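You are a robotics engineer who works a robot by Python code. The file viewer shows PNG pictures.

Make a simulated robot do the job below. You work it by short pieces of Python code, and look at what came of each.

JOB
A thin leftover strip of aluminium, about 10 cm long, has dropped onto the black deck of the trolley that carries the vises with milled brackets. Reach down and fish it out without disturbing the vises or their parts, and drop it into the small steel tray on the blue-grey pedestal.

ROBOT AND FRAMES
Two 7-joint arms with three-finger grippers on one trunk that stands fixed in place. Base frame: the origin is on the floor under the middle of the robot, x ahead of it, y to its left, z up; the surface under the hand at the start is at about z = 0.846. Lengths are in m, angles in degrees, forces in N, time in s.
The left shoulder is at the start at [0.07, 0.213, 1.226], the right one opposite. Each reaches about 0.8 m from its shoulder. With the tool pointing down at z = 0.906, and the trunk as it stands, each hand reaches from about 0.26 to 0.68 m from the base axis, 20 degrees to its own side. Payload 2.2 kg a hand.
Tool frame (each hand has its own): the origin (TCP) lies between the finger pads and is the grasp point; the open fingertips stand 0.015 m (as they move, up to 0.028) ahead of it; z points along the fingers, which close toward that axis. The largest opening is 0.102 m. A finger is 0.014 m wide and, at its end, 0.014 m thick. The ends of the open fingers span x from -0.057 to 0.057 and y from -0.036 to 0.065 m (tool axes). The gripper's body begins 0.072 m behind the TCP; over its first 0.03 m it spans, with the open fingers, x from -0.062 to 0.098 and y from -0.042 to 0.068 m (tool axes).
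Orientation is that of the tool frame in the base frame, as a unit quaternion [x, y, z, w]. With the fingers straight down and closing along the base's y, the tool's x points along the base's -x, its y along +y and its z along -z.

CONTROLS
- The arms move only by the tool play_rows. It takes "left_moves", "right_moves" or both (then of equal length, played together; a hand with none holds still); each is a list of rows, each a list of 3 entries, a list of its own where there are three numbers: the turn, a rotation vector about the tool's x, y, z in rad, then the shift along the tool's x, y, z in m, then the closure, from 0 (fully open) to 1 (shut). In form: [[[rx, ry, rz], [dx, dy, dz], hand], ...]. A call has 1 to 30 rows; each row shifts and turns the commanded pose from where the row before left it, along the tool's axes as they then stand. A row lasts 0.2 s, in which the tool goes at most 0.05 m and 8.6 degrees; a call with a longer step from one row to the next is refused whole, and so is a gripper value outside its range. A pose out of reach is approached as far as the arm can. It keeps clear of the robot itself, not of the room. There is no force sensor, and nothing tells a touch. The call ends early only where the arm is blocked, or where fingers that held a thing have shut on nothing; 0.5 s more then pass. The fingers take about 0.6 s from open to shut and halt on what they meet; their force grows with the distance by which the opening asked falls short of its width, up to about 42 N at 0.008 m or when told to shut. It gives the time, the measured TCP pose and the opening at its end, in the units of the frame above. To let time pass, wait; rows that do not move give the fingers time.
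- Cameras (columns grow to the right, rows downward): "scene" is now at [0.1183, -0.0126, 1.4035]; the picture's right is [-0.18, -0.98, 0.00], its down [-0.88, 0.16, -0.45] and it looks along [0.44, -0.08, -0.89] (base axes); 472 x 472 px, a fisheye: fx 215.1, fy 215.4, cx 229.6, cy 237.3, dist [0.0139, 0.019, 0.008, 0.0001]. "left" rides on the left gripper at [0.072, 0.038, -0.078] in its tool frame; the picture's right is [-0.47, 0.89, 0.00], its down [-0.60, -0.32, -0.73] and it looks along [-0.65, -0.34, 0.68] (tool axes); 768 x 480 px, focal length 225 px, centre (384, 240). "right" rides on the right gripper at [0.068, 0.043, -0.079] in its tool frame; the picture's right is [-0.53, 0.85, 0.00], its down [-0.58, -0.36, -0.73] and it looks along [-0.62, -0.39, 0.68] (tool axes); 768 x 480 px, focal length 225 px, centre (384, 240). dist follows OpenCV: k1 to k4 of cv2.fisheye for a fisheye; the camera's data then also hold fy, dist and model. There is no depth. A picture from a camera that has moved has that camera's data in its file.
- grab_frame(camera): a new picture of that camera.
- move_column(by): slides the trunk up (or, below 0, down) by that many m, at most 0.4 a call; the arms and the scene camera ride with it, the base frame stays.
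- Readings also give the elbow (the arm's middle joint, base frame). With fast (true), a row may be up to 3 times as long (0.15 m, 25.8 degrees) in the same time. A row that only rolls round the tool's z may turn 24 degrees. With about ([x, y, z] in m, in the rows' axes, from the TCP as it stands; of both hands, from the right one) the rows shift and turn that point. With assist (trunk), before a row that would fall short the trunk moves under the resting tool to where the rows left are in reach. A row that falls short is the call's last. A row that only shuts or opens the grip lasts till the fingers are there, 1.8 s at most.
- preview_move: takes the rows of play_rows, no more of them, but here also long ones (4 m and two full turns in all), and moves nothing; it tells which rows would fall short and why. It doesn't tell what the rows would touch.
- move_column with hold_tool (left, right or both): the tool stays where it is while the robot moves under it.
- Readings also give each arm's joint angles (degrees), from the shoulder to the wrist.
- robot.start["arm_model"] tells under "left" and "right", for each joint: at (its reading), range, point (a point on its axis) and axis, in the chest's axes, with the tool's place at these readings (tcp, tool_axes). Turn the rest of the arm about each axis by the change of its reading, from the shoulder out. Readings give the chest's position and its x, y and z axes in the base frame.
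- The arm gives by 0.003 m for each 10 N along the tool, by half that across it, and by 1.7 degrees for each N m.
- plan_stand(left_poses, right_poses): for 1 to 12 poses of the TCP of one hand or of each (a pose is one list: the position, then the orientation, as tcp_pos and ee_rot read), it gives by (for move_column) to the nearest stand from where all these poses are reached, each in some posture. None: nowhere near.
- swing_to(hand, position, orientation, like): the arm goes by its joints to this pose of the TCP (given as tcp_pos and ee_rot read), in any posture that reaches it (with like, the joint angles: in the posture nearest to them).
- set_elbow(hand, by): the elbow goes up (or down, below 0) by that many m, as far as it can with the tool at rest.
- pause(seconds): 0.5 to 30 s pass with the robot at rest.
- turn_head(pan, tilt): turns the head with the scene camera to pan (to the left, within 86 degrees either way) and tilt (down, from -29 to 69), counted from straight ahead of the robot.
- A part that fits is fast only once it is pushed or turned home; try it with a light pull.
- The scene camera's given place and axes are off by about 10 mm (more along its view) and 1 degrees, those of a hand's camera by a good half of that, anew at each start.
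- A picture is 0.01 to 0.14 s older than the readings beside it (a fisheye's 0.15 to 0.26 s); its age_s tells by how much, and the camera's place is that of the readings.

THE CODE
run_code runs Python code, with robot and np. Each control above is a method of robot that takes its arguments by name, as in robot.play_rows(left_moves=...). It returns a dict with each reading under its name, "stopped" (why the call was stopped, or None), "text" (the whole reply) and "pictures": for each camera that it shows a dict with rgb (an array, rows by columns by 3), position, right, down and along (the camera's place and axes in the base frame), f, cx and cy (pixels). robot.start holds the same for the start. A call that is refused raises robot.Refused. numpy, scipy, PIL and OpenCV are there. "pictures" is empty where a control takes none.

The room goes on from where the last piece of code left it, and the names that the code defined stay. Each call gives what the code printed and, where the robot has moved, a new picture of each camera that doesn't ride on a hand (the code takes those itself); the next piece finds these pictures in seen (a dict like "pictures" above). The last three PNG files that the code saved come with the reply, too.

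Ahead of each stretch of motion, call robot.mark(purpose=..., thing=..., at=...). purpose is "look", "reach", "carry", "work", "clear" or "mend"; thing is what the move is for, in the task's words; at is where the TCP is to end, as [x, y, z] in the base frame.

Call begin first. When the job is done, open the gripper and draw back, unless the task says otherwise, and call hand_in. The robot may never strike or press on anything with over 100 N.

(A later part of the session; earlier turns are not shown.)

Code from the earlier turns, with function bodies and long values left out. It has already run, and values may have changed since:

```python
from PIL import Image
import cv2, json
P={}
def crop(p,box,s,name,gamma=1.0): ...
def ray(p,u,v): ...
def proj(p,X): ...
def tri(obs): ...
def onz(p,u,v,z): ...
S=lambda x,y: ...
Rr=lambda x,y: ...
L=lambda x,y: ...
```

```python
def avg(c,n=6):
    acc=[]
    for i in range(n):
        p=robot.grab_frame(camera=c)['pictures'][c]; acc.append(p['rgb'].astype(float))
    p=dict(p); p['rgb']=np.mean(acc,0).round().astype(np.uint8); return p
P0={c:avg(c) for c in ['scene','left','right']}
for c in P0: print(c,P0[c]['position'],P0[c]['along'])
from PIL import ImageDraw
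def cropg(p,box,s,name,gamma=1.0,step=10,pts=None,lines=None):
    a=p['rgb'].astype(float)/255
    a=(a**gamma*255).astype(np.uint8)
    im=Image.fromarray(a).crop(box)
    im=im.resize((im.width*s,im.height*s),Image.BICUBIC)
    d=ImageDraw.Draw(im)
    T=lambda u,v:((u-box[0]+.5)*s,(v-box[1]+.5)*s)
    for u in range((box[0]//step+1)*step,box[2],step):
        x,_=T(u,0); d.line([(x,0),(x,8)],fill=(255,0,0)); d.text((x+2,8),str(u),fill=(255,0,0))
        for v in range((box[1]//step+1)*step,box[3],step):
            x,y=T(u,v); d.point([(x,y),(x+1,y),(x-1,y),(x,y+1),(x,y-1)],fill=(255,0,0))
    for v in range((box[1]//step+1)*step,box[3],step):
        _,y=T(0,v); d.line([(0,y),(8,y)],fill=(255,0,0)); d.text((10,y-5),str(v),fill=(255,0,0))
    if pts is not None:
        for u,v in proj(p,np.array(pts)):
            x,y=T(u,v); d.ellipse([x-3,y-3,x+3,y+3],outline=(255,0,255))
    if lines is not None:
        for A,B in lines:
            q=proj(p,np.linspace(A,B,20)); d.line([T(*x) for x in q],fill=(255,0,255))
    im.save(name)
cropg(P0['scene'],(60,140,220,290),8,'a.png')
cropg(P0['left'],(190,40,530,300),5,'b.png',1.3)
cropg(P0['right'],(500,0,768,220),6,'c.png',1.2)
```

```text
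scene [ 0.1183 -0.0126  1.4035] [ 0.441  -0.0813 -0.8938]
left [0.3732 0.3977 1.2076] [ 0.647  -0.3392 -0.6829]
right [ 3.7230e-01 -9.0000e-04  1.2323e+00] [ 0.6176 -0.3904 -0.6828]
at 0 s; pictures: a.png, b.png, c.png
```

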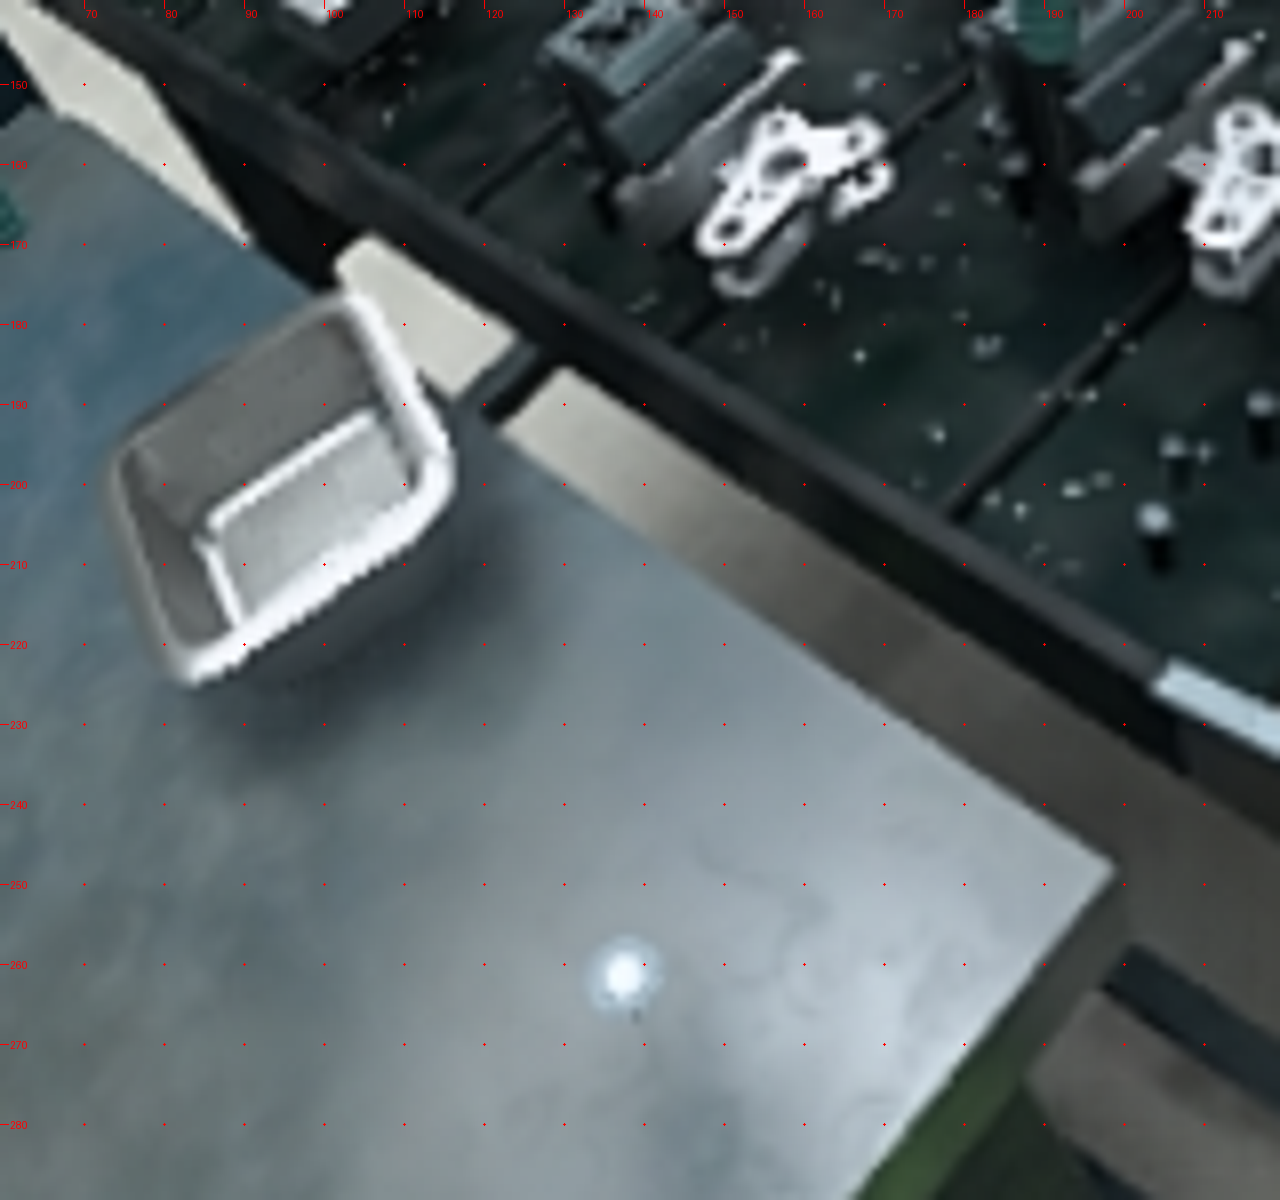

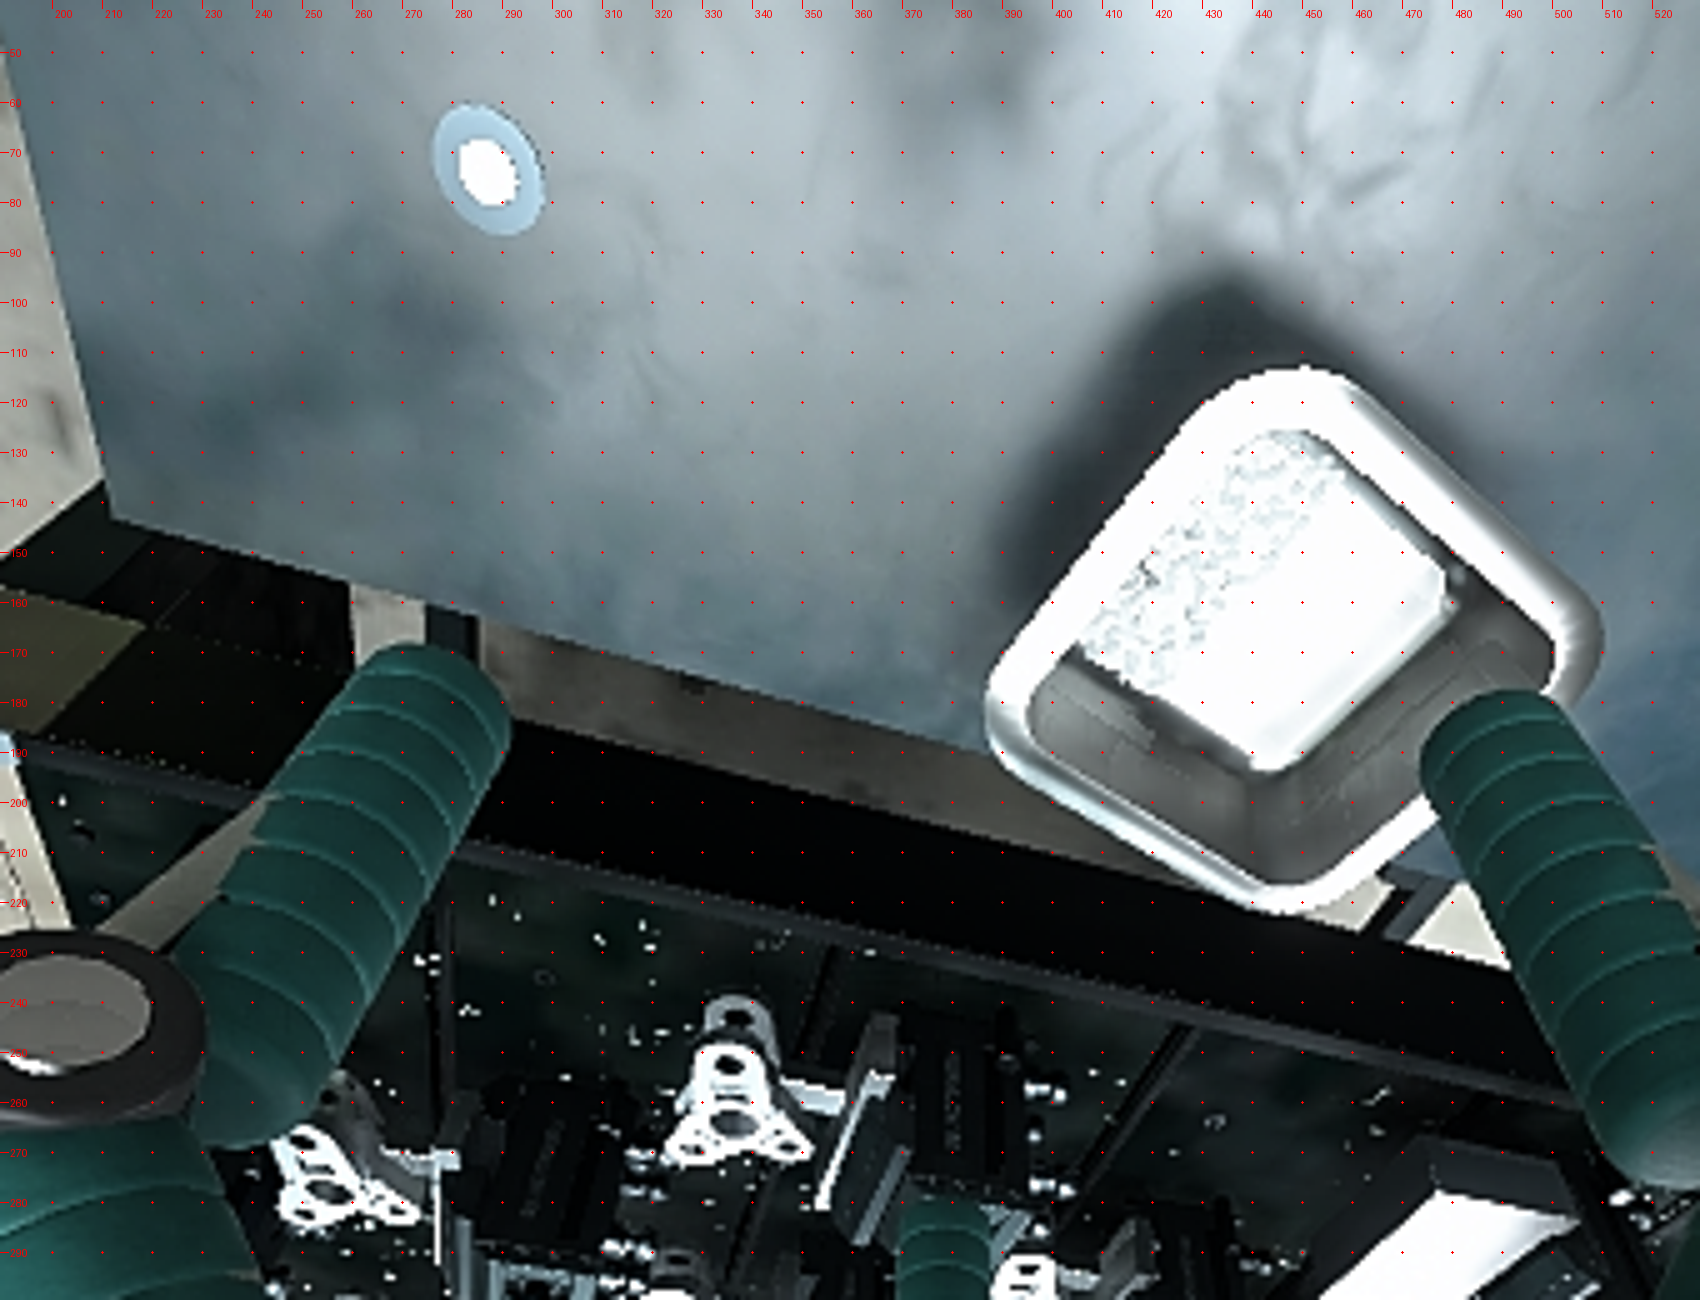

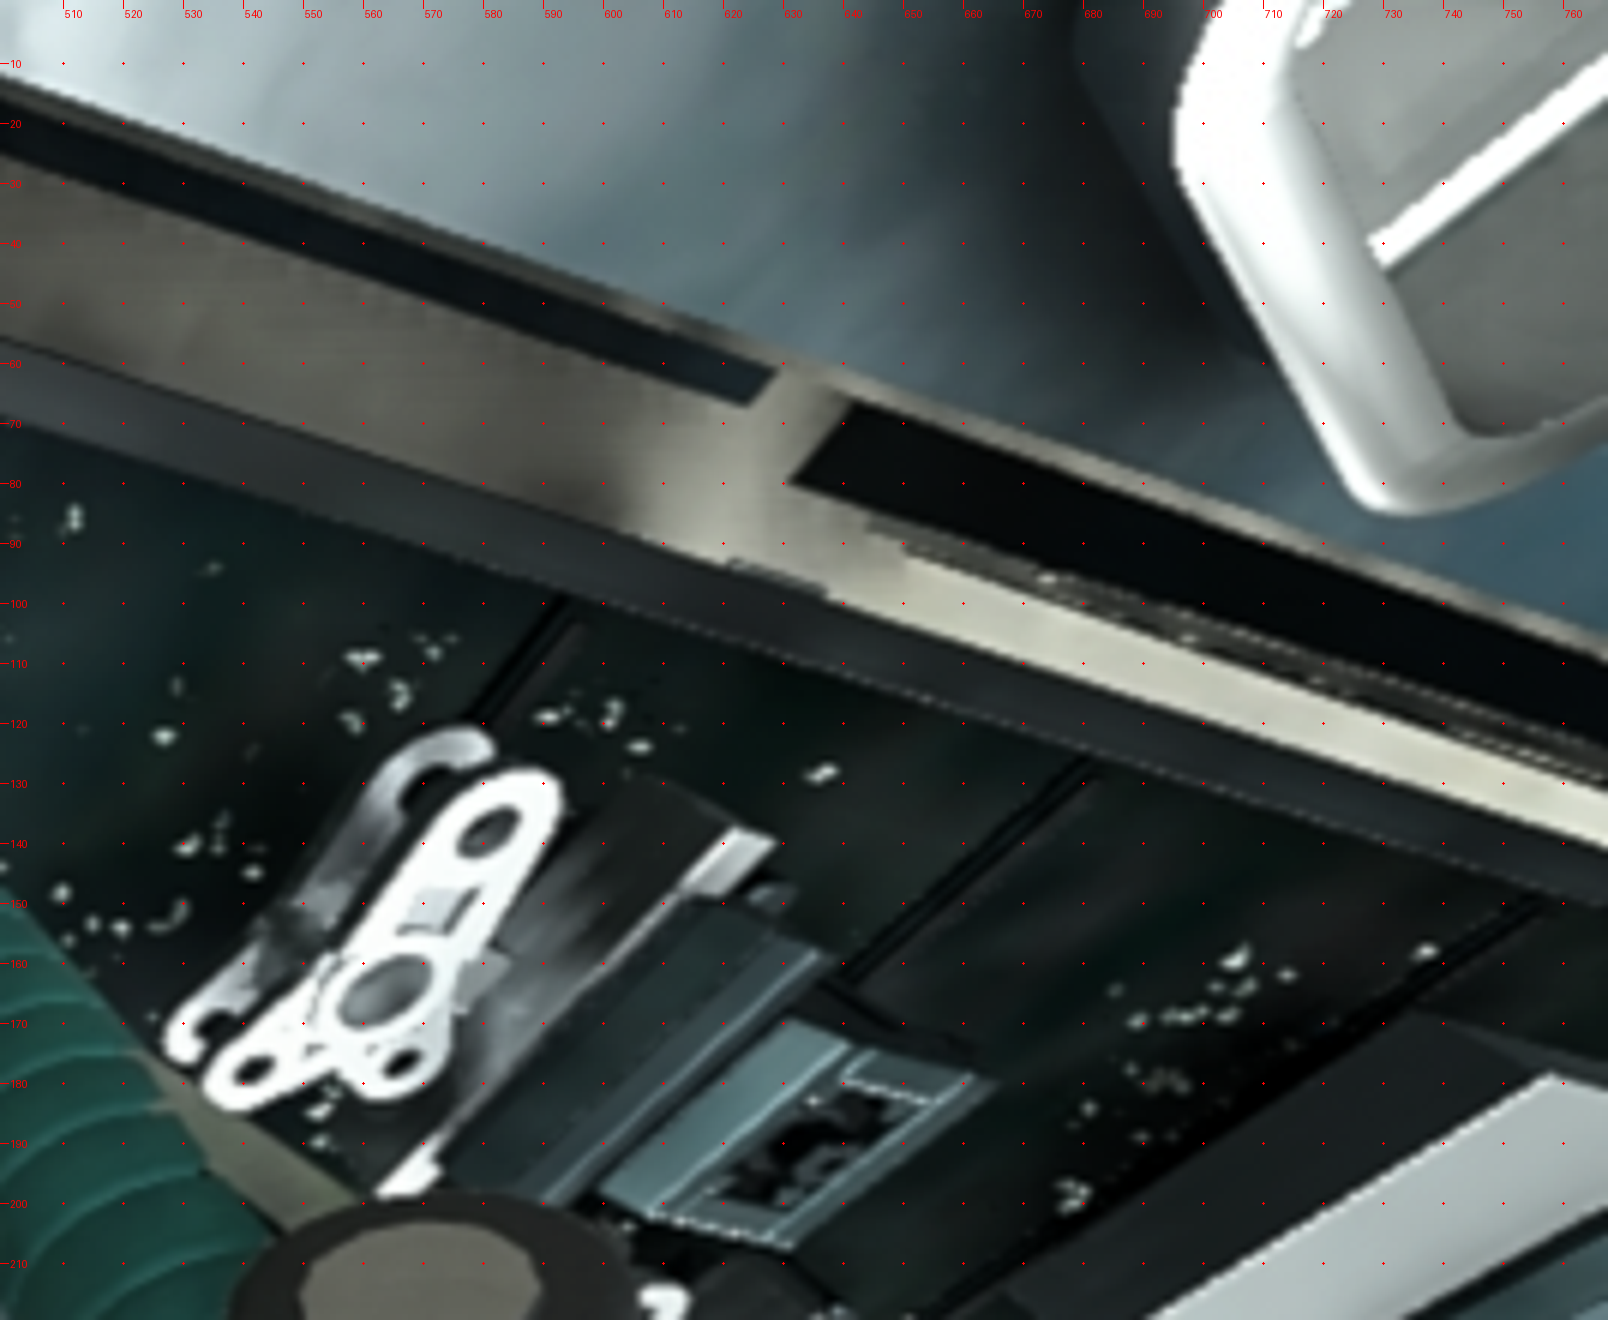

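```python
cropg(P0['scene'],(190,120,340,270),9,'a.png',1.3)
cropg(P0['right'],(240,0,490,320),5,'b.png',1.6)
cropg(P0['left'],(55,135,225,260),9,'c.png',1.0)
```

```text
at 0 s; pictures: a.png, b.png, c.png
```

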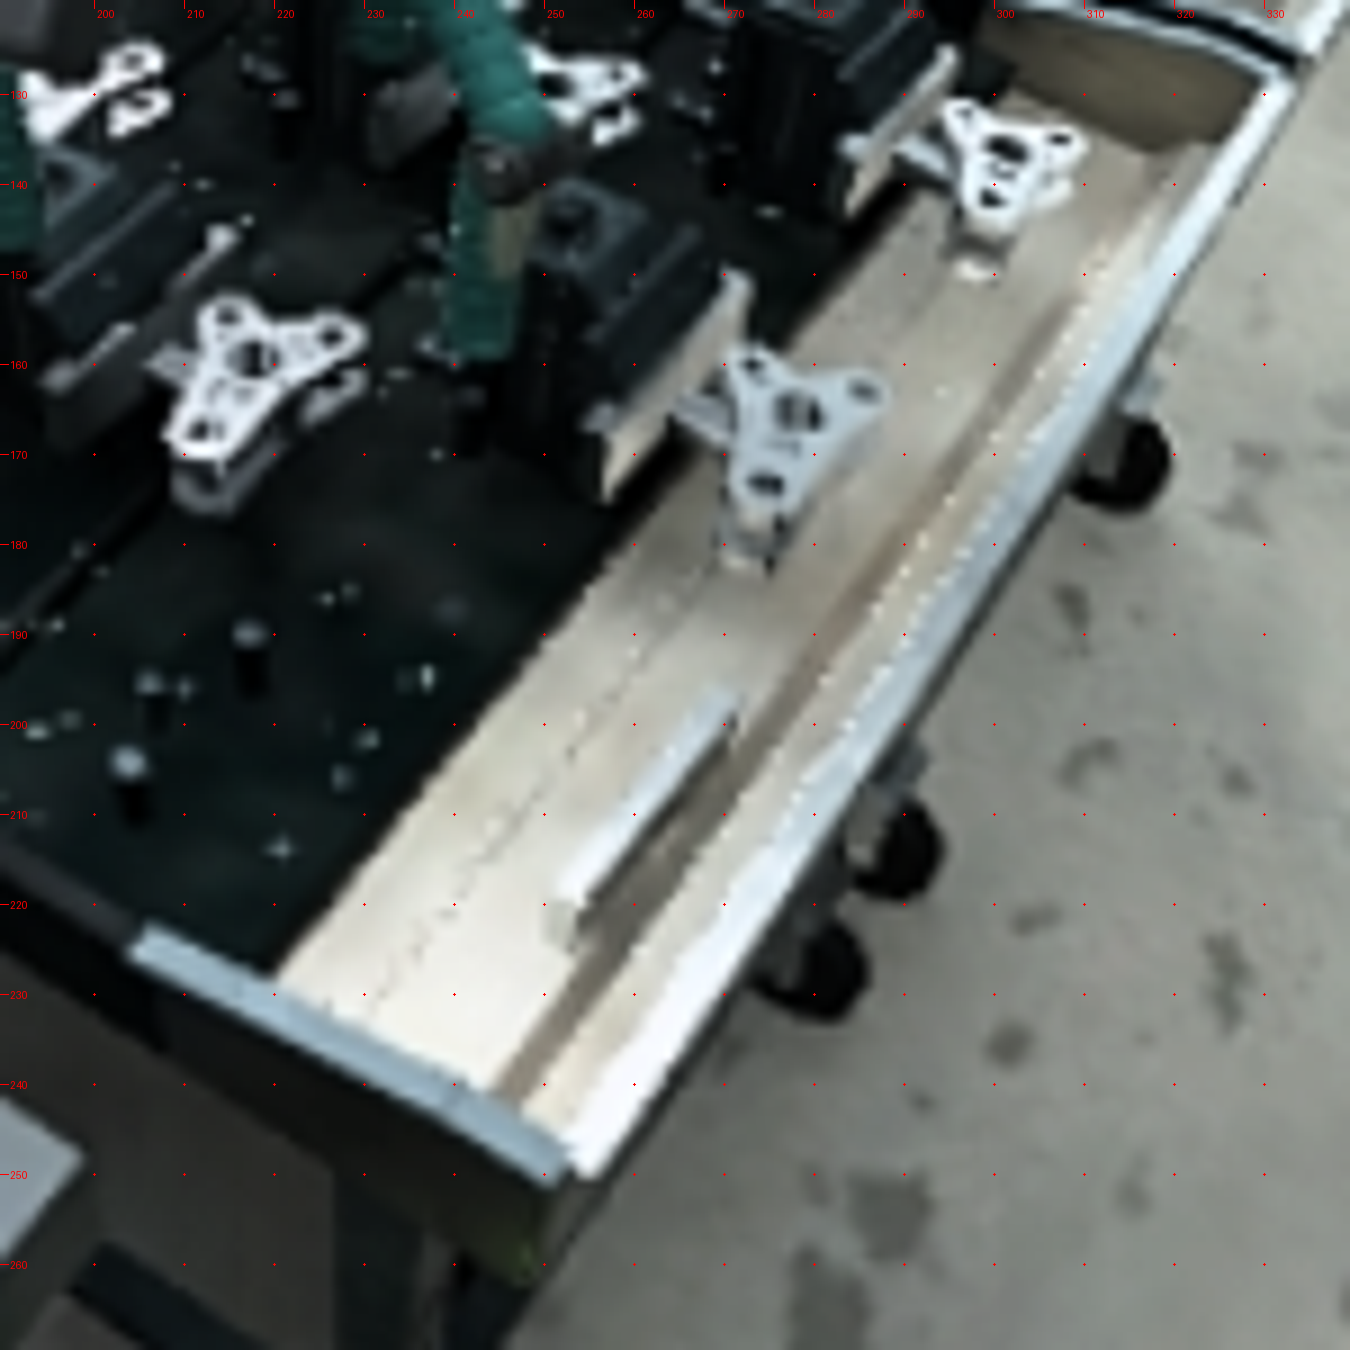

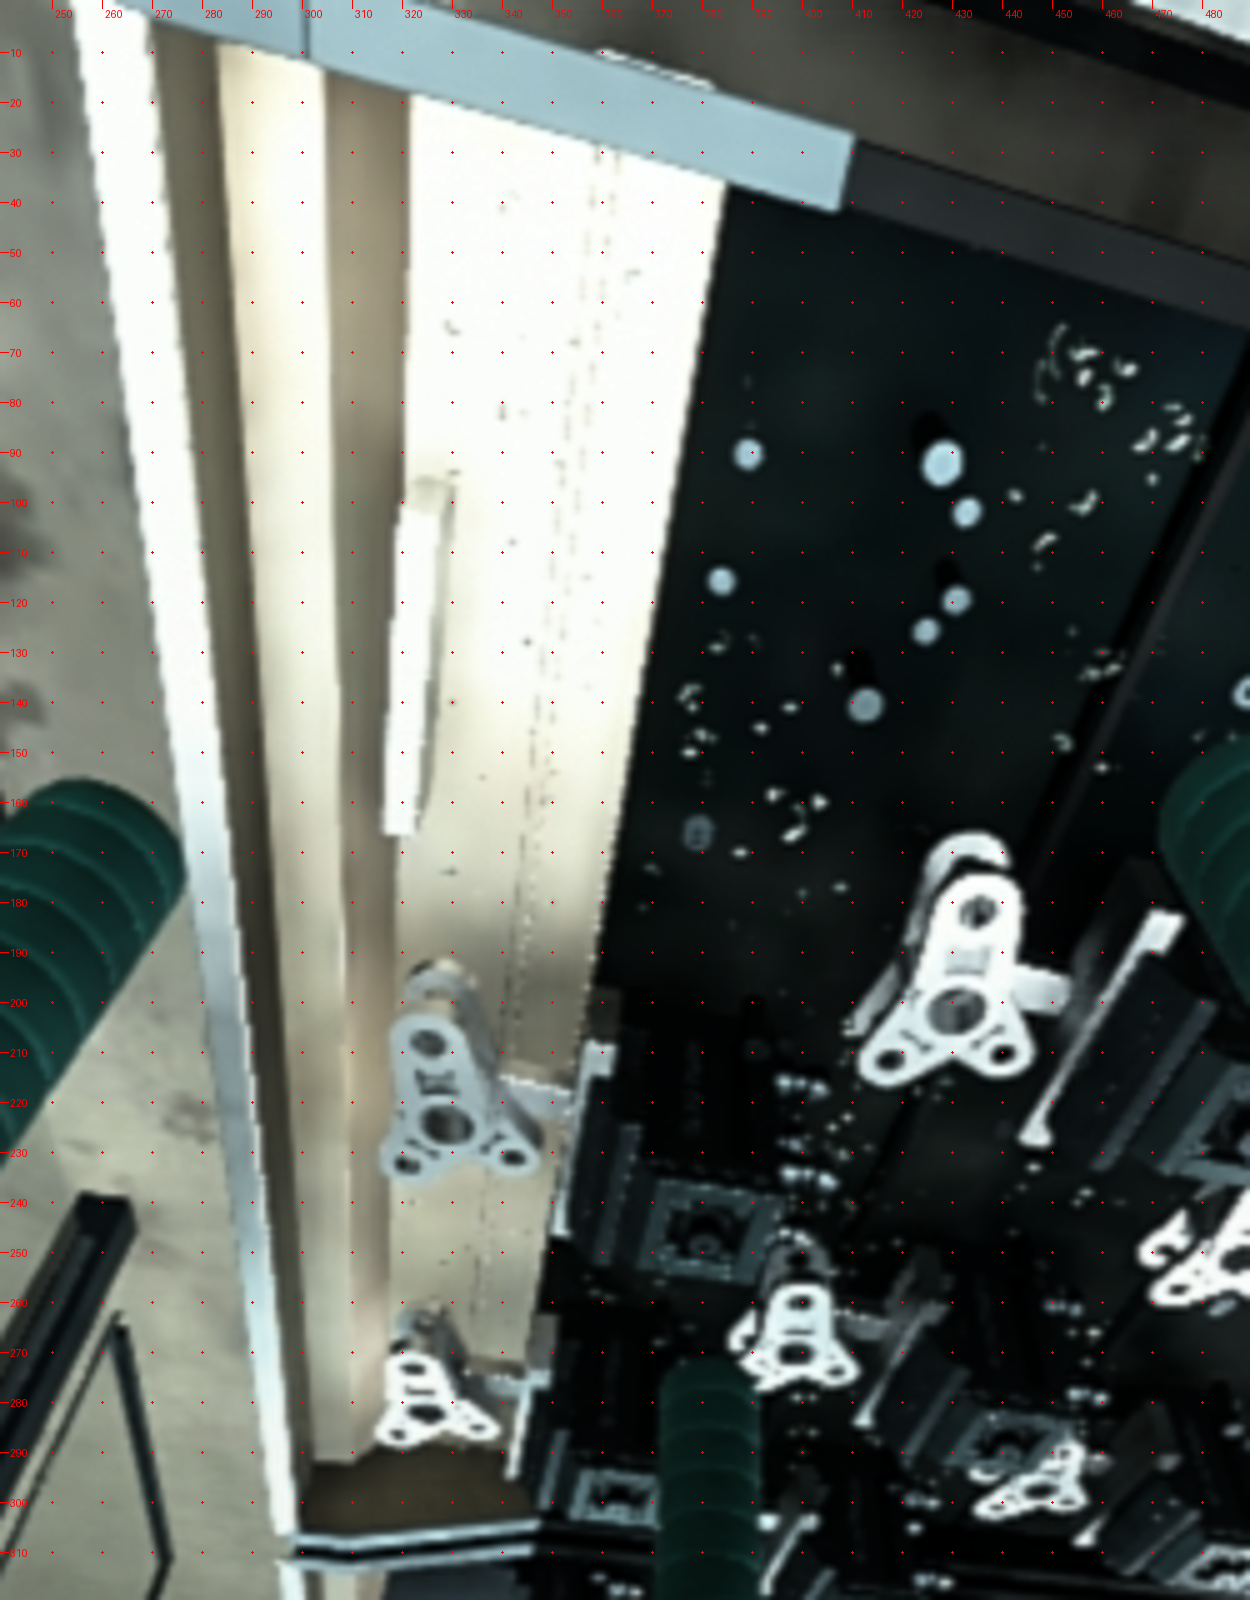

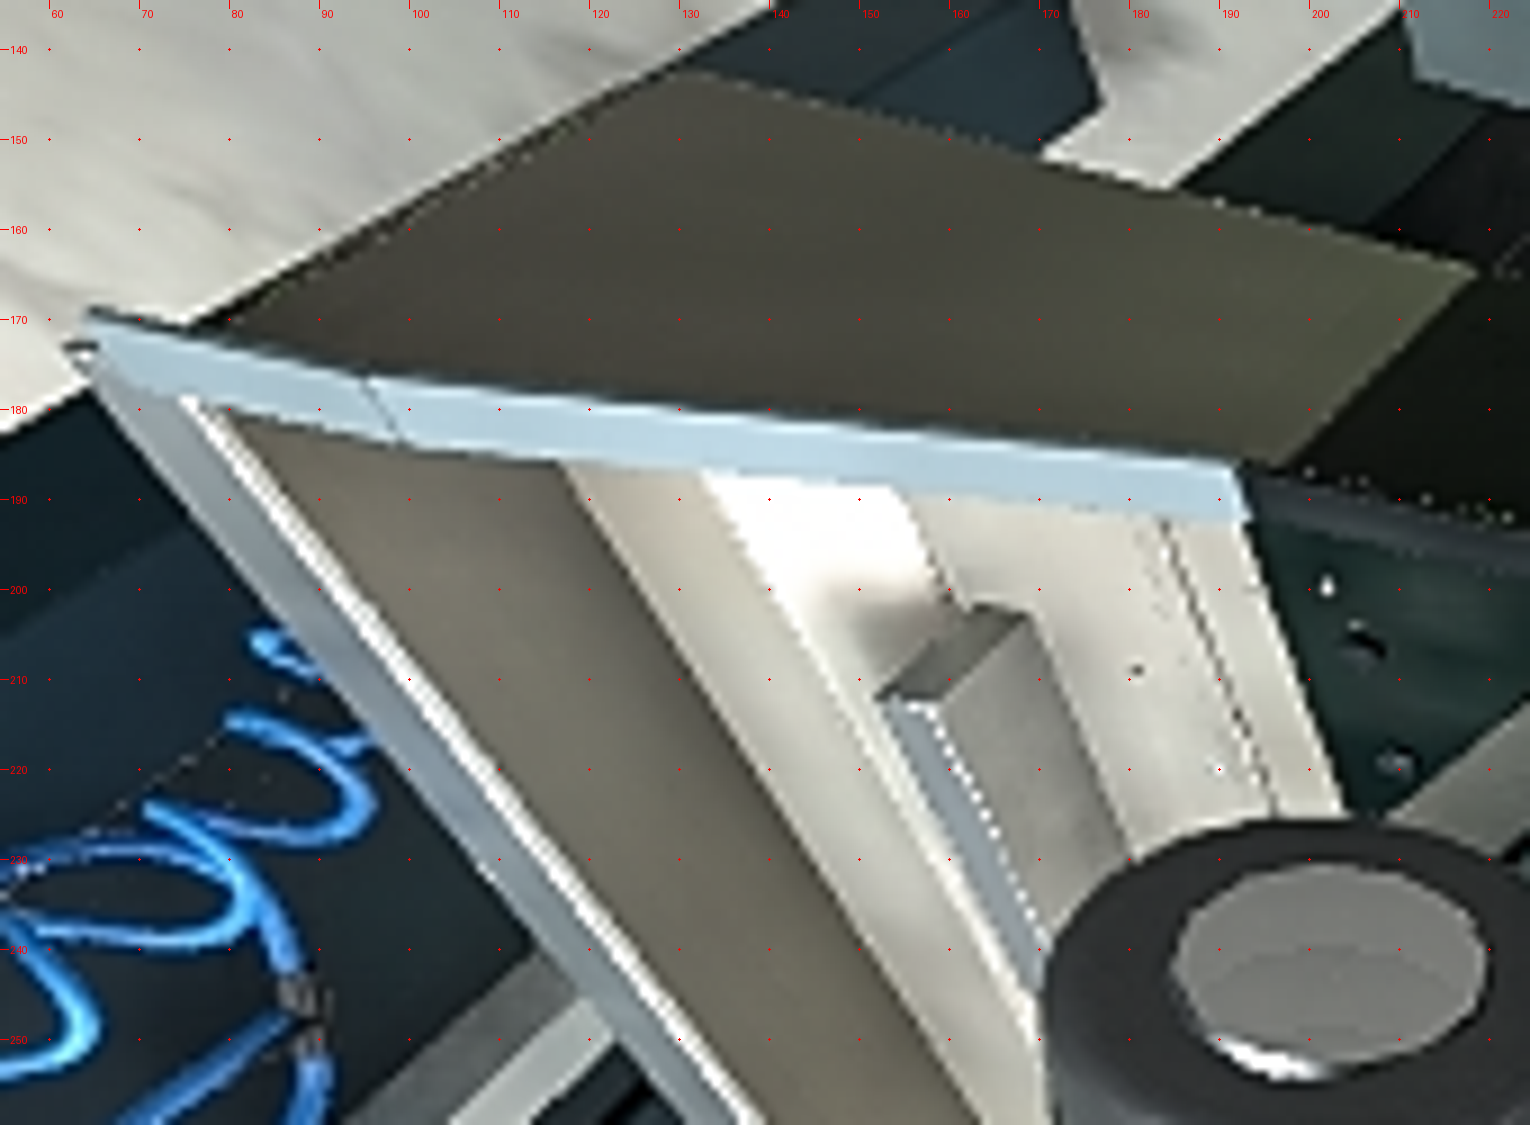

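```python
from scipy.optimize import least_squares
from scipy.spatial.transform import Rotation as Ro
def cv(c,x0,y0,s): return lambda x,y:(c,x0+x/s-.5,y0+y/s-.5)
sa=cv('scene',60,140,8); sb=cv('scene',190,120,9); rc=cv('right',500,0,6); rb=cv('right',240,0,5); lb=cv('left',190,40,5); lc=cv('left',55,135,9)
OB={
'A1':[sa(730,229),rc(488,832),lb(730,1065)],'A2':[sa(786,163),rc(386,992),lb(735,1125)],'A3':[sa(778,123),rc(402,1063),lb(790,1147)],'A4':[sa(859,138),rc(256,1071),lb(690,1148)],
'B1':[sb(202,429),rb(978,911),lb(299,1141)],'B2':[sb(254,357),rb(961,1012),lb(331,1191)],'B3':[sb(228,316),rb(1002,1053),lb(397,1210)],'B4':[sb(331,335),rb(888,1060),lb(305,1214)],
'C1':[sb(765,484),rb(428,1043)],'C2':[sb(798,412),rb(448,1125)],'C3':[sb(752,365),rb(513,1157)],'C4':[sb(864,390),rb(405,1164)],
'D1':[sb(991,199),rb(413,1368)],'D2':[sb(1006,151),rb(428,1412)],'D3':[sb(965,114),rb(479,1428)],'D4':[sb(1061,138),rb(398,1434)],
'bolt1':[sb(128,762),rb(942,463)],'bolt2':[sb(248,634),rb(866,704)],'bolt3':[sb(149,683),rb(956,599)],
'dot1':[sb(281,848),rb(748,453)],'dot2':[sb(341,777),rb(722,581)],
'rimo':[sb(128,955),rb(855,133),lc(1232,464)],'rimi':[sb(148,925),rb(838,212),lc(1252,521)],'seam':[rb(307,60),lc(405,443)],'rimc':[sb(553,1186),lc(85,315)],
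'ped':[sa(1115,868),lb(112,517)],'washer':[sa(624,974),lb(488,171)],
's_ntd':[rb(438,513),lc(940,703),sb(553,893)],'s_ntr':[rb(403,507),lc(873,697),sb(577,905)],'s_nbd':[rb(455,482),lc(1030,615)],
's_ftr':[rb(385,834),sb(737,697)],'s_ftd':[rb(415,836),sb(712,683)],
}
def adj(p,d):
    q=dict(p); M=np.stack([p['right'],p['down'],p['along']],1)
    U,_,Vt=np.linalg.svd(M); M=U@Vt
    M2=M@Ro.from_rotvec(d[:3]).as_matrix()
    q['right'],q['down'],q['along']=M2.T; q['position']=np.array(p['position'])+M@d[3:]
    return q
cams=['scene','left','right']
VIEWS={c:(c,P0[c]) for c in cams}
def ba(OB,extra=None):
    names=list(OB)
    X0=np.array([tri([(VIEWS[c][1],u,v) for c,u,v in OB[n]])[0] for n in names])
    sig={'scene':[np.radians(.7)]*3+[.007,.007,.012],'left':[np.radians(.45)]*3+[.004,.004,.006],'right':[np.radians(.45)]*3+[.004,.004,.006]}
    def f(x):
        D={c:x[6*i:6*i+6] for i,c in enumerate(cams)}
        C={k:adj(p,D[c]) for k,(c,p) in VIEWS.items()}
        X=x[18:].reshape(-1,3); r=[]
        for n,Xi in zip(names,X):
            for c,u,v in OB[n]: r+=list((proj(C[c],Xi)[0]-[u,v])/.4)
        for c in cams: r+=list(D[c]/sig[c])
        if extra: r+=extra(dict(zip(names,X)))
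        return np.array(r)
    s=least_squares(f,np.r_[np.zeros(18),X0.ravel()],loss='soft_l1',f_scale=2,x_scale='jac')
    x=s.x; D={c:x[6*i:6*i+6] for i,c in enumerate(cams)}
    C={k:adj(p,D[c]) for k,(c,p) in VIEWS.items()}; X=dict(zip(names,x[18:].reshape(-1,3)))
    cov=np.linalg.inv(s.jac.T@s.jac); sd=np.sqrt(np.diag(cov))[18:].reshape(-1,3)
    for c in cams: print(c,np.degrees(D[c][:3]).round(2),D[c][3:].round(4))
    for n,e in zip(names,sd): print(n,X[n].round(4),(e*1000).round(1),[round(float(np.linalg.norm(proj(C[c],X[n])[0]-[u,v])),1) for c,u,v in OB[n]])
    return D,C,X
def ex(X):
    z=[X[k][2] for k in X if k[0] in 'ABCD' and len(k)==2]
    r=list((np.array(z)-np.mean(z))/.003)
    r+=[(X['ped'][2]+.001-X['washer'][2])/.002,(X['s_ftr'][2]-X['s_ntr'][2])/.001,(X['s_ftd'][2]-X['s_ntd'][2])/.001]
    return r
D,C,X=ba(OB,ex)
```

```text
scene [-0.86  0.05 -0.3 ] [-0.0061  0.0032  0.0039]
left [-0.12 -0.06  0.05] [-0.0009 -0.0009 -0.0028]
right [0.1  0.2  0.32] [-0.0004  0.0025  0.0036]
A1 [0.6277 0.1548 0.9244] [5.7 3.6 6.1] [0.1, 0.1, 0.2]
A2 [0.6599 0.1333 0.9249] [6.1 3.7 6.2] [0.2, 0.2, 0.2]
A3 [0.6909 0.1388 0.9192] [6.5 3.7 6.3] [0.4, 0.2, 0.2]
A4 [0.6675 0.1041 0.9238] [6.2 3.8 6.2] [0.7, 0.3, 0.4]
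B1 [ 0.5834 -0.0382  0.9252] [5.4 4.7 6.2] [0.4, 0.1, 0.2]
B2 [ 0.6169 -0.0591  0.9246] [5.8 4.9 6.3] [0.2, 0.3, 0.3]
B3 [ 0.6469 -0.0547  0.9186] [6.2 5.  6.4] [0.1, 0.1, 0.1]
B4 [ 0.6253 -0.0893  0.9222] [6.  5.3 6.4] [0.3, 0.3, 0.2]
C1 [ 0.5304 -0.2199  0.924 ] [5.3 7.  6.6] [0.1, 0.1]
C2 [ 0.5642 -0.2423  0.9222] [5.8 7.4 6.6] [0.1, 0.1]
C3 [ 0.5906 -0.2333  0.9215] [6.1 7.4 6.7] [0.3, 0.1]
C4 [ 0.5701 -0.2693  0.9235] [5.9 7.9 6.6] [0.2, 0.1]
D1 [ 0.6711 -0.3611  0.9244] [7.7 9.7 6.8] [0.2, 0.1]
D2 [ 0.7028 -0.3814  0.9242] [ 8.2 10.1  6.8] [0.2, 0.2]
D3 [ 0.7302 -0.373   0.9224] [ 8.7 10.   6.8] [0.1, 0.1]
D4 [ 0.7112 -0.4104  0.9232] [ 8.4 10.6  6.8] [0.1, 0.0]
bolt1 [0.4773 0.0027 0.8894] [4.7 4.2 7.5] [0.1, 0.0]
bolt2 [ 0.5236 -0.0429  0.887 ] [5.4 4.7 8. ] [0.1, 0.1]
bolt3 [ 0.5125 -0.0077  0.8829] [5.2 4.3 8. ] [0.1, 0.0]
dot1 [ 0.4542 -0.042   0.8608] [4.5 4.7 7.7] [0.0, 0.0]
dot2 [ 0.4782 -0.0659  0.8608] [4.8 5.  7.9] [0.1, 0.0]
rimo [0.4097 0.0125 0.8853] [4.1 4.1 6.4] [0.4, 0.1, 0.2]
rimi [0.4192 0.0032 0.8856] [4.1 4.2 6.4] [0.4, 0.1, 0.1]
seam [ 0.339  -0.076   0.9118] [3.9 4.9 6.2] [0.1, 0.2]
rimc [ 0.3036 -0.0946  0.9096] [4.  5.2 6.3] [0.1, 0.1]
ped [0.3832 0.0386 0.8015] [4.2 4.1 7.5] [0.1, 0.0]
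washer [0.371  0.2363 0.8025] [4.1 3.5 7.4] [0.1, 0.0]
s_ntd [ 0.4176 -0.123   0.8702] [4.3 5.6 6.9] [0.2, 0.3, 0.4]
s_ntr [ 0.4103 -0.1292  0.8734] [4.3 5.7 6.9] [0.3, 0.2, 0.4]
s_nbd [ 0.4176 -0.1226  0.8401] [4.4 5.7 7.4] [0.1, 0.1]
s_ftr [ 0.4801 -0.2041  0.8736] [4.9 6.8 6.9] [0.2, 0.3]
s_ftd [ 0.4874 -0.1977  0.8706] [5.  6.7 7. ] [0.2, 0.5]
at 0 s; pictures: none, as the robot has not moved
```

```python
def plane(a,b):
    o,d1=ray(C[a[0]],*a[1:]); _,d2=ray(C[b[0]],*b[1:]); n=np.cross(d1,d2); n/=np.linalg.norm(n); return n,n@o
sc=np.mean([X[k] for k in ['s_ntd','s_ntr','s_ftr','s_ftd']],0)
u=(X['s_ftr']+X['s_ftd']-X['s_ntd']-X['s_ntr'])/2; print('len',np.linalg.norm(u),np.degrees(np.arctan2(u[1],u[0])),sc); u[2]=0;u/=np.linalg.norm(u)
w=np.array([u[1],-u[0],0])
LN={'rim out':[(rb(75,0),rb(270,1500)),(lc(85,385),lc(690,1125))],
'rim in':[(rb(148,25),rb(293,1490)),(lc(185,400),lc(745,1125))],
'wall/step':[(rb(217,45),rb(313,1440)),(lc(560,463),lc(985,1125))],
'step edge':[(rb(325,70),rb(350,1300)),(lc(700,472),lc(1040,1045))],
'step base':[(rb(412,95),rb(390,1300)),(lc(893,488),lc(960,610))],
'seam':[(rb(600,150),rb(470,1340)),(lc(1163,520),lc(1278,815))],
'deck edge':[(rb(727,183),rb(525,1350)),(lc(1240,522),lc(1350,815))]}
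for k,(a,b) in LN.items():
    n1,c1=plane(*a);n2,c2=plane(*b); d=np.cross(n1,n2); d/=np.linalg.norm(d)*np.sign(d[0])
    out=[]
    for t in (-.07,0,.05):
        p=np.linalg.solve(np.array([n1,n2,u]),[c1,c2,u@sc+t]); out.append((round((p-sc)@w,4),round(p[2],4)))
    print(k,np.array(out).tolist(),round(np.degrees(np.arctan2(d[1],d[0])),1),round(d[2],3))
for k in X: print(k,round((X[k]-sc)@u,3),round((X[k]-sc)@w,3),round(X[k][2],3))
# tray rim outer edges
TL={'e1':[(lb(990,672),lb(1200,415)),(sa(200,685),sa(420,540))],
'e2':[(lb(1350,378),lb(1590,595)),(sa(105,500),sa(168,665))],
'e3':[(lb(1005,775),lb(1245,905)),(sa(372,298),sa(450,445)),(rc(1180,190),rc(1350,490))],
'e4':[(lb(1320,905),lb(1435,820)),(sa(120,440),sa(320,290))]}
for k,v in TL.items():
    n1,c1=plane(*v[0])
    for b in v[1:]:
        pts=[]
        for e in b:
            o,d=ray(C[e[0]],*e[1:]); pts.append((o+d*(c1-n1@o)/(n1@d)).round(3))
        print(k,pts)
```

```text
len 0.10233256349114946 -46.98987800166368 [ 0.44884488 -0.16349601  0.8719631 ]
rim out [[0.0615, 0.9127], [0.0594, 0.9128], [0.0578, 0.9129]] -45.2 0.002
rim in [[0.0483, 0.9126], [0.0459, 0.9132], [0.0443, 0.9137]] -45.1 0.01
wall/step [[0.0499, 0.8634], [0.0477, 0.8637], [0.0461, 0.864]] -45.2 0.005
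step edge [[0.0266, 0.8612], [0.0245, 0.8609], [0.023, 0.8608]] -45.3 -0.003
step base [[0.0104, 0.8406], [0.0085, 0.8382], [0.0072, 0.8365]] -45.5 -0.034
seam [[-0.0359, 0.8334], [-0.0381, 0.8343], [-0.0397, 0.8349]] -45.2 0.013
deck edge [[-0.0688, 0.8549], [-0.0709, 0.8544], [-0.0723, 0.854]] -45.3 -0.007
A1 -0.111 -0.348 0.924
A2 -0.073 -0.357 0.925
A3 -0.056 -0.383 0.919
A4 -0.046 -0.342 0.924
B1 0.0 -0.184 0.925
B2 0.038 -0.194 0.925
B3 0.056 -0.219 0.919
B4 0.066 -0.18 0.922
C1 0.097 -0.021 0.924
C2 0.136 -0.031 0.922
C3 0.148 -0.056 0.921
C4 0.16 -0.016 0.924
D1 0.296 -0.028 0.924
D2 0.333 -0.037 0.924
D3 0.345 -0.063 0.922
D4 0.36 -0.023 0.923
bolt1 -0.102 -0.134 0.889
bolt2 -0.037 -0.137 0.887
bolt3 -0.071 -0.153 0.883
dot1 -0.085 -0.087 0.861
dot2 -0.051 -0.088 0.861
rimo -0.155 -0.091 0.885
rimi -0.142 -0.092 0.886
seam -0.139 0.021 0.912
rimc -0.149 0.059 0.91
ped -0.193 -0.09 0.801
washer -0.345 -0.216 0.802
s_ntd -0.051 -0.005 0.87
s_ntr -0.051 0.005 0.873
s_nbd -0.051 -0.005 0.84
s_ftr 0.051 0.005 0.874
s_ftd 0.051 -0.005 0.871
e1 [array([0.502, 0.414, 0.863]), array([0.554, 0.313, 0.86 ])]
e2 [array([0.615, 0.491, 0.865]), array([0.522, 0.441, 0.855])]
e3 [array([0.696, 0.354, 0.869]), array([0.591, 0.297, 0.872])]
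e3 [array([0.597, 0.299, 0.869]), array([0.689, 0.349, 0.868])]
e4 [array([0.675, 0.514, 0.84 ]), array([0.698, 0.377, 0.88 ])]
at 0 s; pictures: none, as the robot has not moved
```

```python
def Rdown(yaw): return Ro.from_euler('z',yaw,degrees=True)*Ro.from_quat([0,1,0,0])
for k,v in TL.items():
    for b in v: print(k,b[0][0],[onz(C[e[0]],e[1],e[2],0.865) for e in b])
def pose(p,yaw): return list(map(float,p))+list(map(float,Rdown(yaw).as_quat()))
ps=[pose([.449,-.163,.886],-47),pose([.449,-.163,1.0],-47),pose([.60,.40,.87],-62),pose([.60,.40,1.0],-62)]
for kw in ({'left_poses':ps},{'right_poses':ps}):
    try: print(list(kw),robot.plan_stand(**kw)['text'])
    except Exception as e: print(e)
print('gun',tri([(C['scene'],1365/3,485/3),(C['right'],100/2,705/2)]))
print('hose end',tri([(C['scene'],1113/3,752/3),(C['right'],378/2,329/2)]))
print('frame',tri([(C['scene'],1003/3,845/3),(C['right'],470/2,208/2)]))
```

```text
e1 left [array([0.5538, 0.3085, 0.865 ]), array([0.5086, 0.3995, 0.865 ])]
e1 scene [array([0.5005, 0.4126, 0.865 ]), array([0.5496, 0.3097, 0.865 ])]
e2 left [array([0.5189, 0.44  , 0.865 ]), array([0.6194, 0.4926, 0.865 ])]
e2 scene [array([0.6156, 0.4907, 0.865 ]), array([0.5143, 0.4321, 0.865 ])]
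e3 left [array([0.594 , 0.2941, 0.865 ]), array([0.6975, 0.3525, 0.865 ])]
e3 scene [array([0.7003, 0.357 , 0.865 ]), array([0.5975, 0.3011, 0.865 ])]
e3 right [array([0.6   , 0.3024, 0.865 ]), array([0.6909, 0.3518, 0.865 ])]
e4 left [array([0.7119, 0.3797, 0.865 ]), array([0.6892, 0.4302, 0.865 ])]
e4 scene [array([0.6509, 0.4908, 0.865 ]), array([0.7152, 0.3887, 0.865 ])]
['left_poses'] by: None
['right_poses'] by: None
gun (array([ 0.4322, -0.9122,  1.0695]), [0.0017, 0.0017])
hose end (array([ 0.3457, -0.8236,  0.4661]), [0.0038, 0.0038])
frame (array([ 0.2918, -0.7552,  0.0723]), [0.0085, 0.0085])
at 0 s; pictures: scene
```

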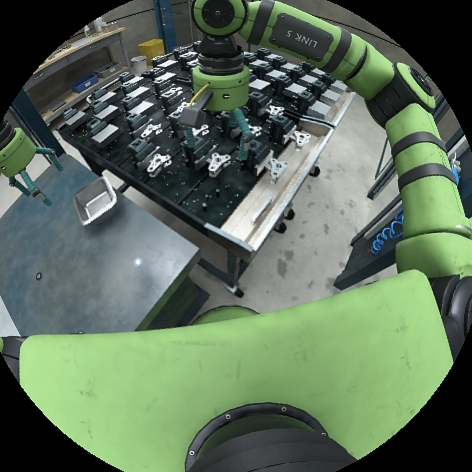

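```python
for h in ('left','right'):
    for p in ps:
        print(h,np.round(p[:3],3),robot.plan_stand(**{h+'_poses':[p]})['text'])
AM=robot.start['arm_model']
def fk(h,q,chest=np.array([0,0,1.226]),allp=False):
    m=AM[h]; R=np.eye(3); t=np.zeros(3); pts=[]
    for i in range(7):
        a=np.array(m['axis'][i]); a=a/np.linalg.norm(a); p=np.array(m['point'][i]); pts.append(R@p+t+chest)
        Ri=Ro.from_rotvec(a*np.radians(q[i]-m['at'][i])).as_matrix()
        t=t+R@(p-Ri@p); R=R@Ri
    T=R@np.array(m['tcp'])+t+chest; Rt=R@np.array(m['tool_axes']).T
    return (T,Rt,np.array(pts)) if allp else (T,Rt)
def ik(h,p,R,q0,chest=np.array([0,0,1.226]),mg=3):
    rg=np.array(AM[h]['range']); lo,hi=rg[:,0]+mg,rg[:,1]-mg
    def f(q):
        T,Rt=fk(h,q,chest); return np.r_[(T-p)*1000,Ro.from_matrix(Rt@R.as_matrix().T).as_rotvec()*200,(q-q0)*.003]
    s=least_squares(f,np.clip(q0,lo+.01,hi-.01),bounds=(lo,hi)); return s.x,np.linalg.norm(s.fun[:6])
for h in ('left','right'):
    for p in ps:
        q,e=ik(h,np.array(p[:3]),Ro.from_quat(p[3:]),np.array(AM[h]['at'])); print(h,np.round(p[:3],3),q.round(0),round(e,1),fk(h,q,allp=True)[2][3].round(3))
```

```text
left [ 0.449 -0.163  0.886] by: None
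left [ 0.449 -0.163  1.   ] by: None
left [0.6  0.4  0.87] by: None
left [0.6 0.4 1. ] by: None
right [ 0.449 -0.163  0.886] by: 0.0
right [ 0.449 -0.163  1.   ] by: 0.0
right [0.6  0.4  0.87] by: None
right [0.6 0.4 1. ] by: None
left [ 0.449 -0.163  0.886] [-63. 144.  50. 127.  87. -27.  41.] 257.2 [0.307 0.373 1.326]
left [ 0.449 -0.163  1.   ] [-63. 144.  62. 125.  97. -36.  38.] 214.9 [0.307 0.37  1.332]
left [0.6  0.4  0.87] [-63. 144.  11.  78. 139. -31. -58.] 77.2 [0.303 0.386 1.313]
left [0.6 0.4 1. ] [-63. 144.  25.  60. 136. -60. -61.] 23.3 [0.306 0.381 1.317]
right [ 0.449 -0.163  0.886] [  74.   42.  -93.  104. -105.   79.  -69.] 0.0 [ 0.303 -0.395  1.158]
right [ 0.449 -0.163  1.   ] [ 87.  44. -88. 109. -92.  90. -68.] 0.0 [ 0.306 -0.403  1.214]
right [0.6  0.4  0.87] [  69.  -20.  -90.   45. -114.   47.  -50.] 202.3 [ 0.325 -0.083  1.128]
right [0.6 0.4 1. ] [  84.  -20.  -90.   48. -100.   53.  -49.] 190.3 [ 0.342 -0.083  1.196]
at 0 s; pictures: scene
```

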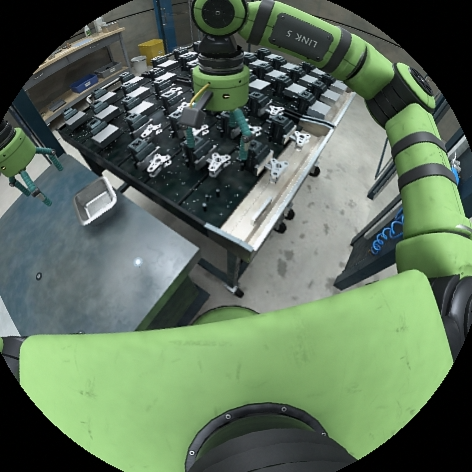

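```python
rng=np.random.default_rng(0)
def Rt(yaw,tilt): # fingers lean toward the yaw heading
    return Ro.from_euler('z',yaw,degrees=True)*Ro.from_euler('y',-tilt,degrees=True)*Ro.from_quat([0,1,0,0])
def multi(h,p,R,n=25,chest=np.array([0,0,1.226])):
    rg=np.array(AM[h]['range']); out=[]
    for i in range(n):
        q,e=ik(h,np.array(p),R,rng.uniform(rg[:,0],rg[:,1]),chest)
        out.append((e,np.minimum(q-rg[:,0],rg[:,1]-q).min(),q))
    ok=sorted([o for o in out if o[0]<1],key=lambda o:-o[1])
    return ok[:3] if ok else sorted(out,key=lambda o:o[0])[:1]
for p,yaw,tl in [([.449,-.163,.886],-47,0),([.449,-.163,.886],-47,10),([.449,-.163,.886],-47,20),([.449,-.163,.886],-47,30),([.6,.4,.88],-62,0),([.6,.4,.88],28,0),([.6,.4,.88],28,15),([.5,.3,1.0],0,0)]:
    R=Rt(yaw,tl)
    print(p,yaw,tl,R.as_matrix()[:,2].round(2),robot.plan_stand(left_poses=[list(p)+list(map(float,R.as_quat()))])['text'])
    for e,m,q in multi('left',p,R): print('    ',round(e,1),round(m),q.round(0),fk('left',q,allp=True)[2][3].round(3))
```

```text
[0.449, -0.163, 0.886] -47 0 [ 0.  0. -1.] by: None
     0.0 4 [  71.  -19.  -89.   51. -109.   84. -157.] [0.331 0.088 1.137]
     0.0 4 [ 68. -19. -83.  51.  65. -87.  22.] [0.326 0.087 1.124]
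     0.0 3 [  78.  -20. -101.   51.  -94.   77. -155.] [0.337 0.086 1.163]
[0.449, -0.163, 0.886] -47 10 [ 0.12 -0.13 -0.98] by: 0.0
     0.0 12 [ 76. -11. -99.  68.  74. -71.  35.] [0.352 0.129 1.153]
     0.0 11 [  82.  -12. -107.   68.   83.  -65.   37.] [0.355 0.122 1.18 ]
     0.0 9 [  87.  -14. -113.   68.  -91.   60. -143.] [0.355 0.116 1.198]
[0.449, -0.163, 0.886] -47 20 [ 0.23 -0.25 -0.94] by: 0.0
     0.0 10 [ 39. -13. -56.  80.  22. -92.  15.] [0.264 0.124 1.011]
     0.0 8 [ 35. -15. -51.  80.  16. -93.  10.] [0.25  0.113 1.004]
     0.0 8 [  99.  -15. -129.   80.  -91.   37. -127.] [0.354 0.111 1.252]
[0.449, -0.163, 0.886] -47 30 [ 0.34 -0.37 -0.87] by: 0.0
     0.0 22 [ 48.  -1. -74.  89.  31. -76.  32.] [0.301 0.182 1.032]
     0.0 21 [  83.   -2. -112.   89. -126.   51. -118.] [0.366 0.174 1.177]
     0.0 18 [ 39.  -5. -63.  89.  23. -81.  22.] [0.268 0.164 1.002]
[0.6, 0.4, 0.88] -62 0 [ 0.  0. -1.] by: None
     0.0 25 [  81.   31. -113.   27.  112.  -71.  -68.] [0.337 0.346 1.174]
     0.0 25 [  81.   31. -111.   27.  110.  -72.  -68.] [0.337 0.346 1.172]
     0.0 25 [ 70.  31. -63.  27.  68. -82. -68.] [0.33  0.345 1.144]
[0.6, 0.4, 0.88] 28 0 [ 0.  0. -1.] by: None
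     0.0 25 [ 63.  23. -14.  27.  23. -90.  14.] [0.332 0.323 1.121]
     0.0 25 [  81.    7.  113.   27. -106.  -72.   -5.] [0.361 0.276 1.17 ]
     0.0 25 [ 78.   6.  97.  27. -89. -77.  -6.] [0.359 0.273 1.159]
[0.6, 0.4, 0.88] 28 15 [ 0.23  0.12 -0.97] by: -0.1
     0.0 50 [ 72.  48. -86.  62.  72. -65.  47.] [0.284 0.417 1.157]
     0.0 45 [ 65.  47. -73.  62.  65. -70.  45.] [0.279 0.414 1.138]
     0.0 44 [ 63.  46. -70.  62.  63. -71.  44.] [0.278 0.413 1.133]
[0.5, 0.3, 1.0] 0 0 [ 0.  0. -1.] by: 0.0
     0.0 26 [  89.   56.  -90.   94.  -91.   89. -142.] [0.262 0.447 1.221]
     0.0 26 [ 110.   53. -121.   94.  101.  -75.   36.] [0.266 0.438 1.281]
     0.0 22 [  81.   56.  -80.   94.  -95.   93. -143.] [0.262 0.446 1.202]
at 0 s; pictures: scene
```

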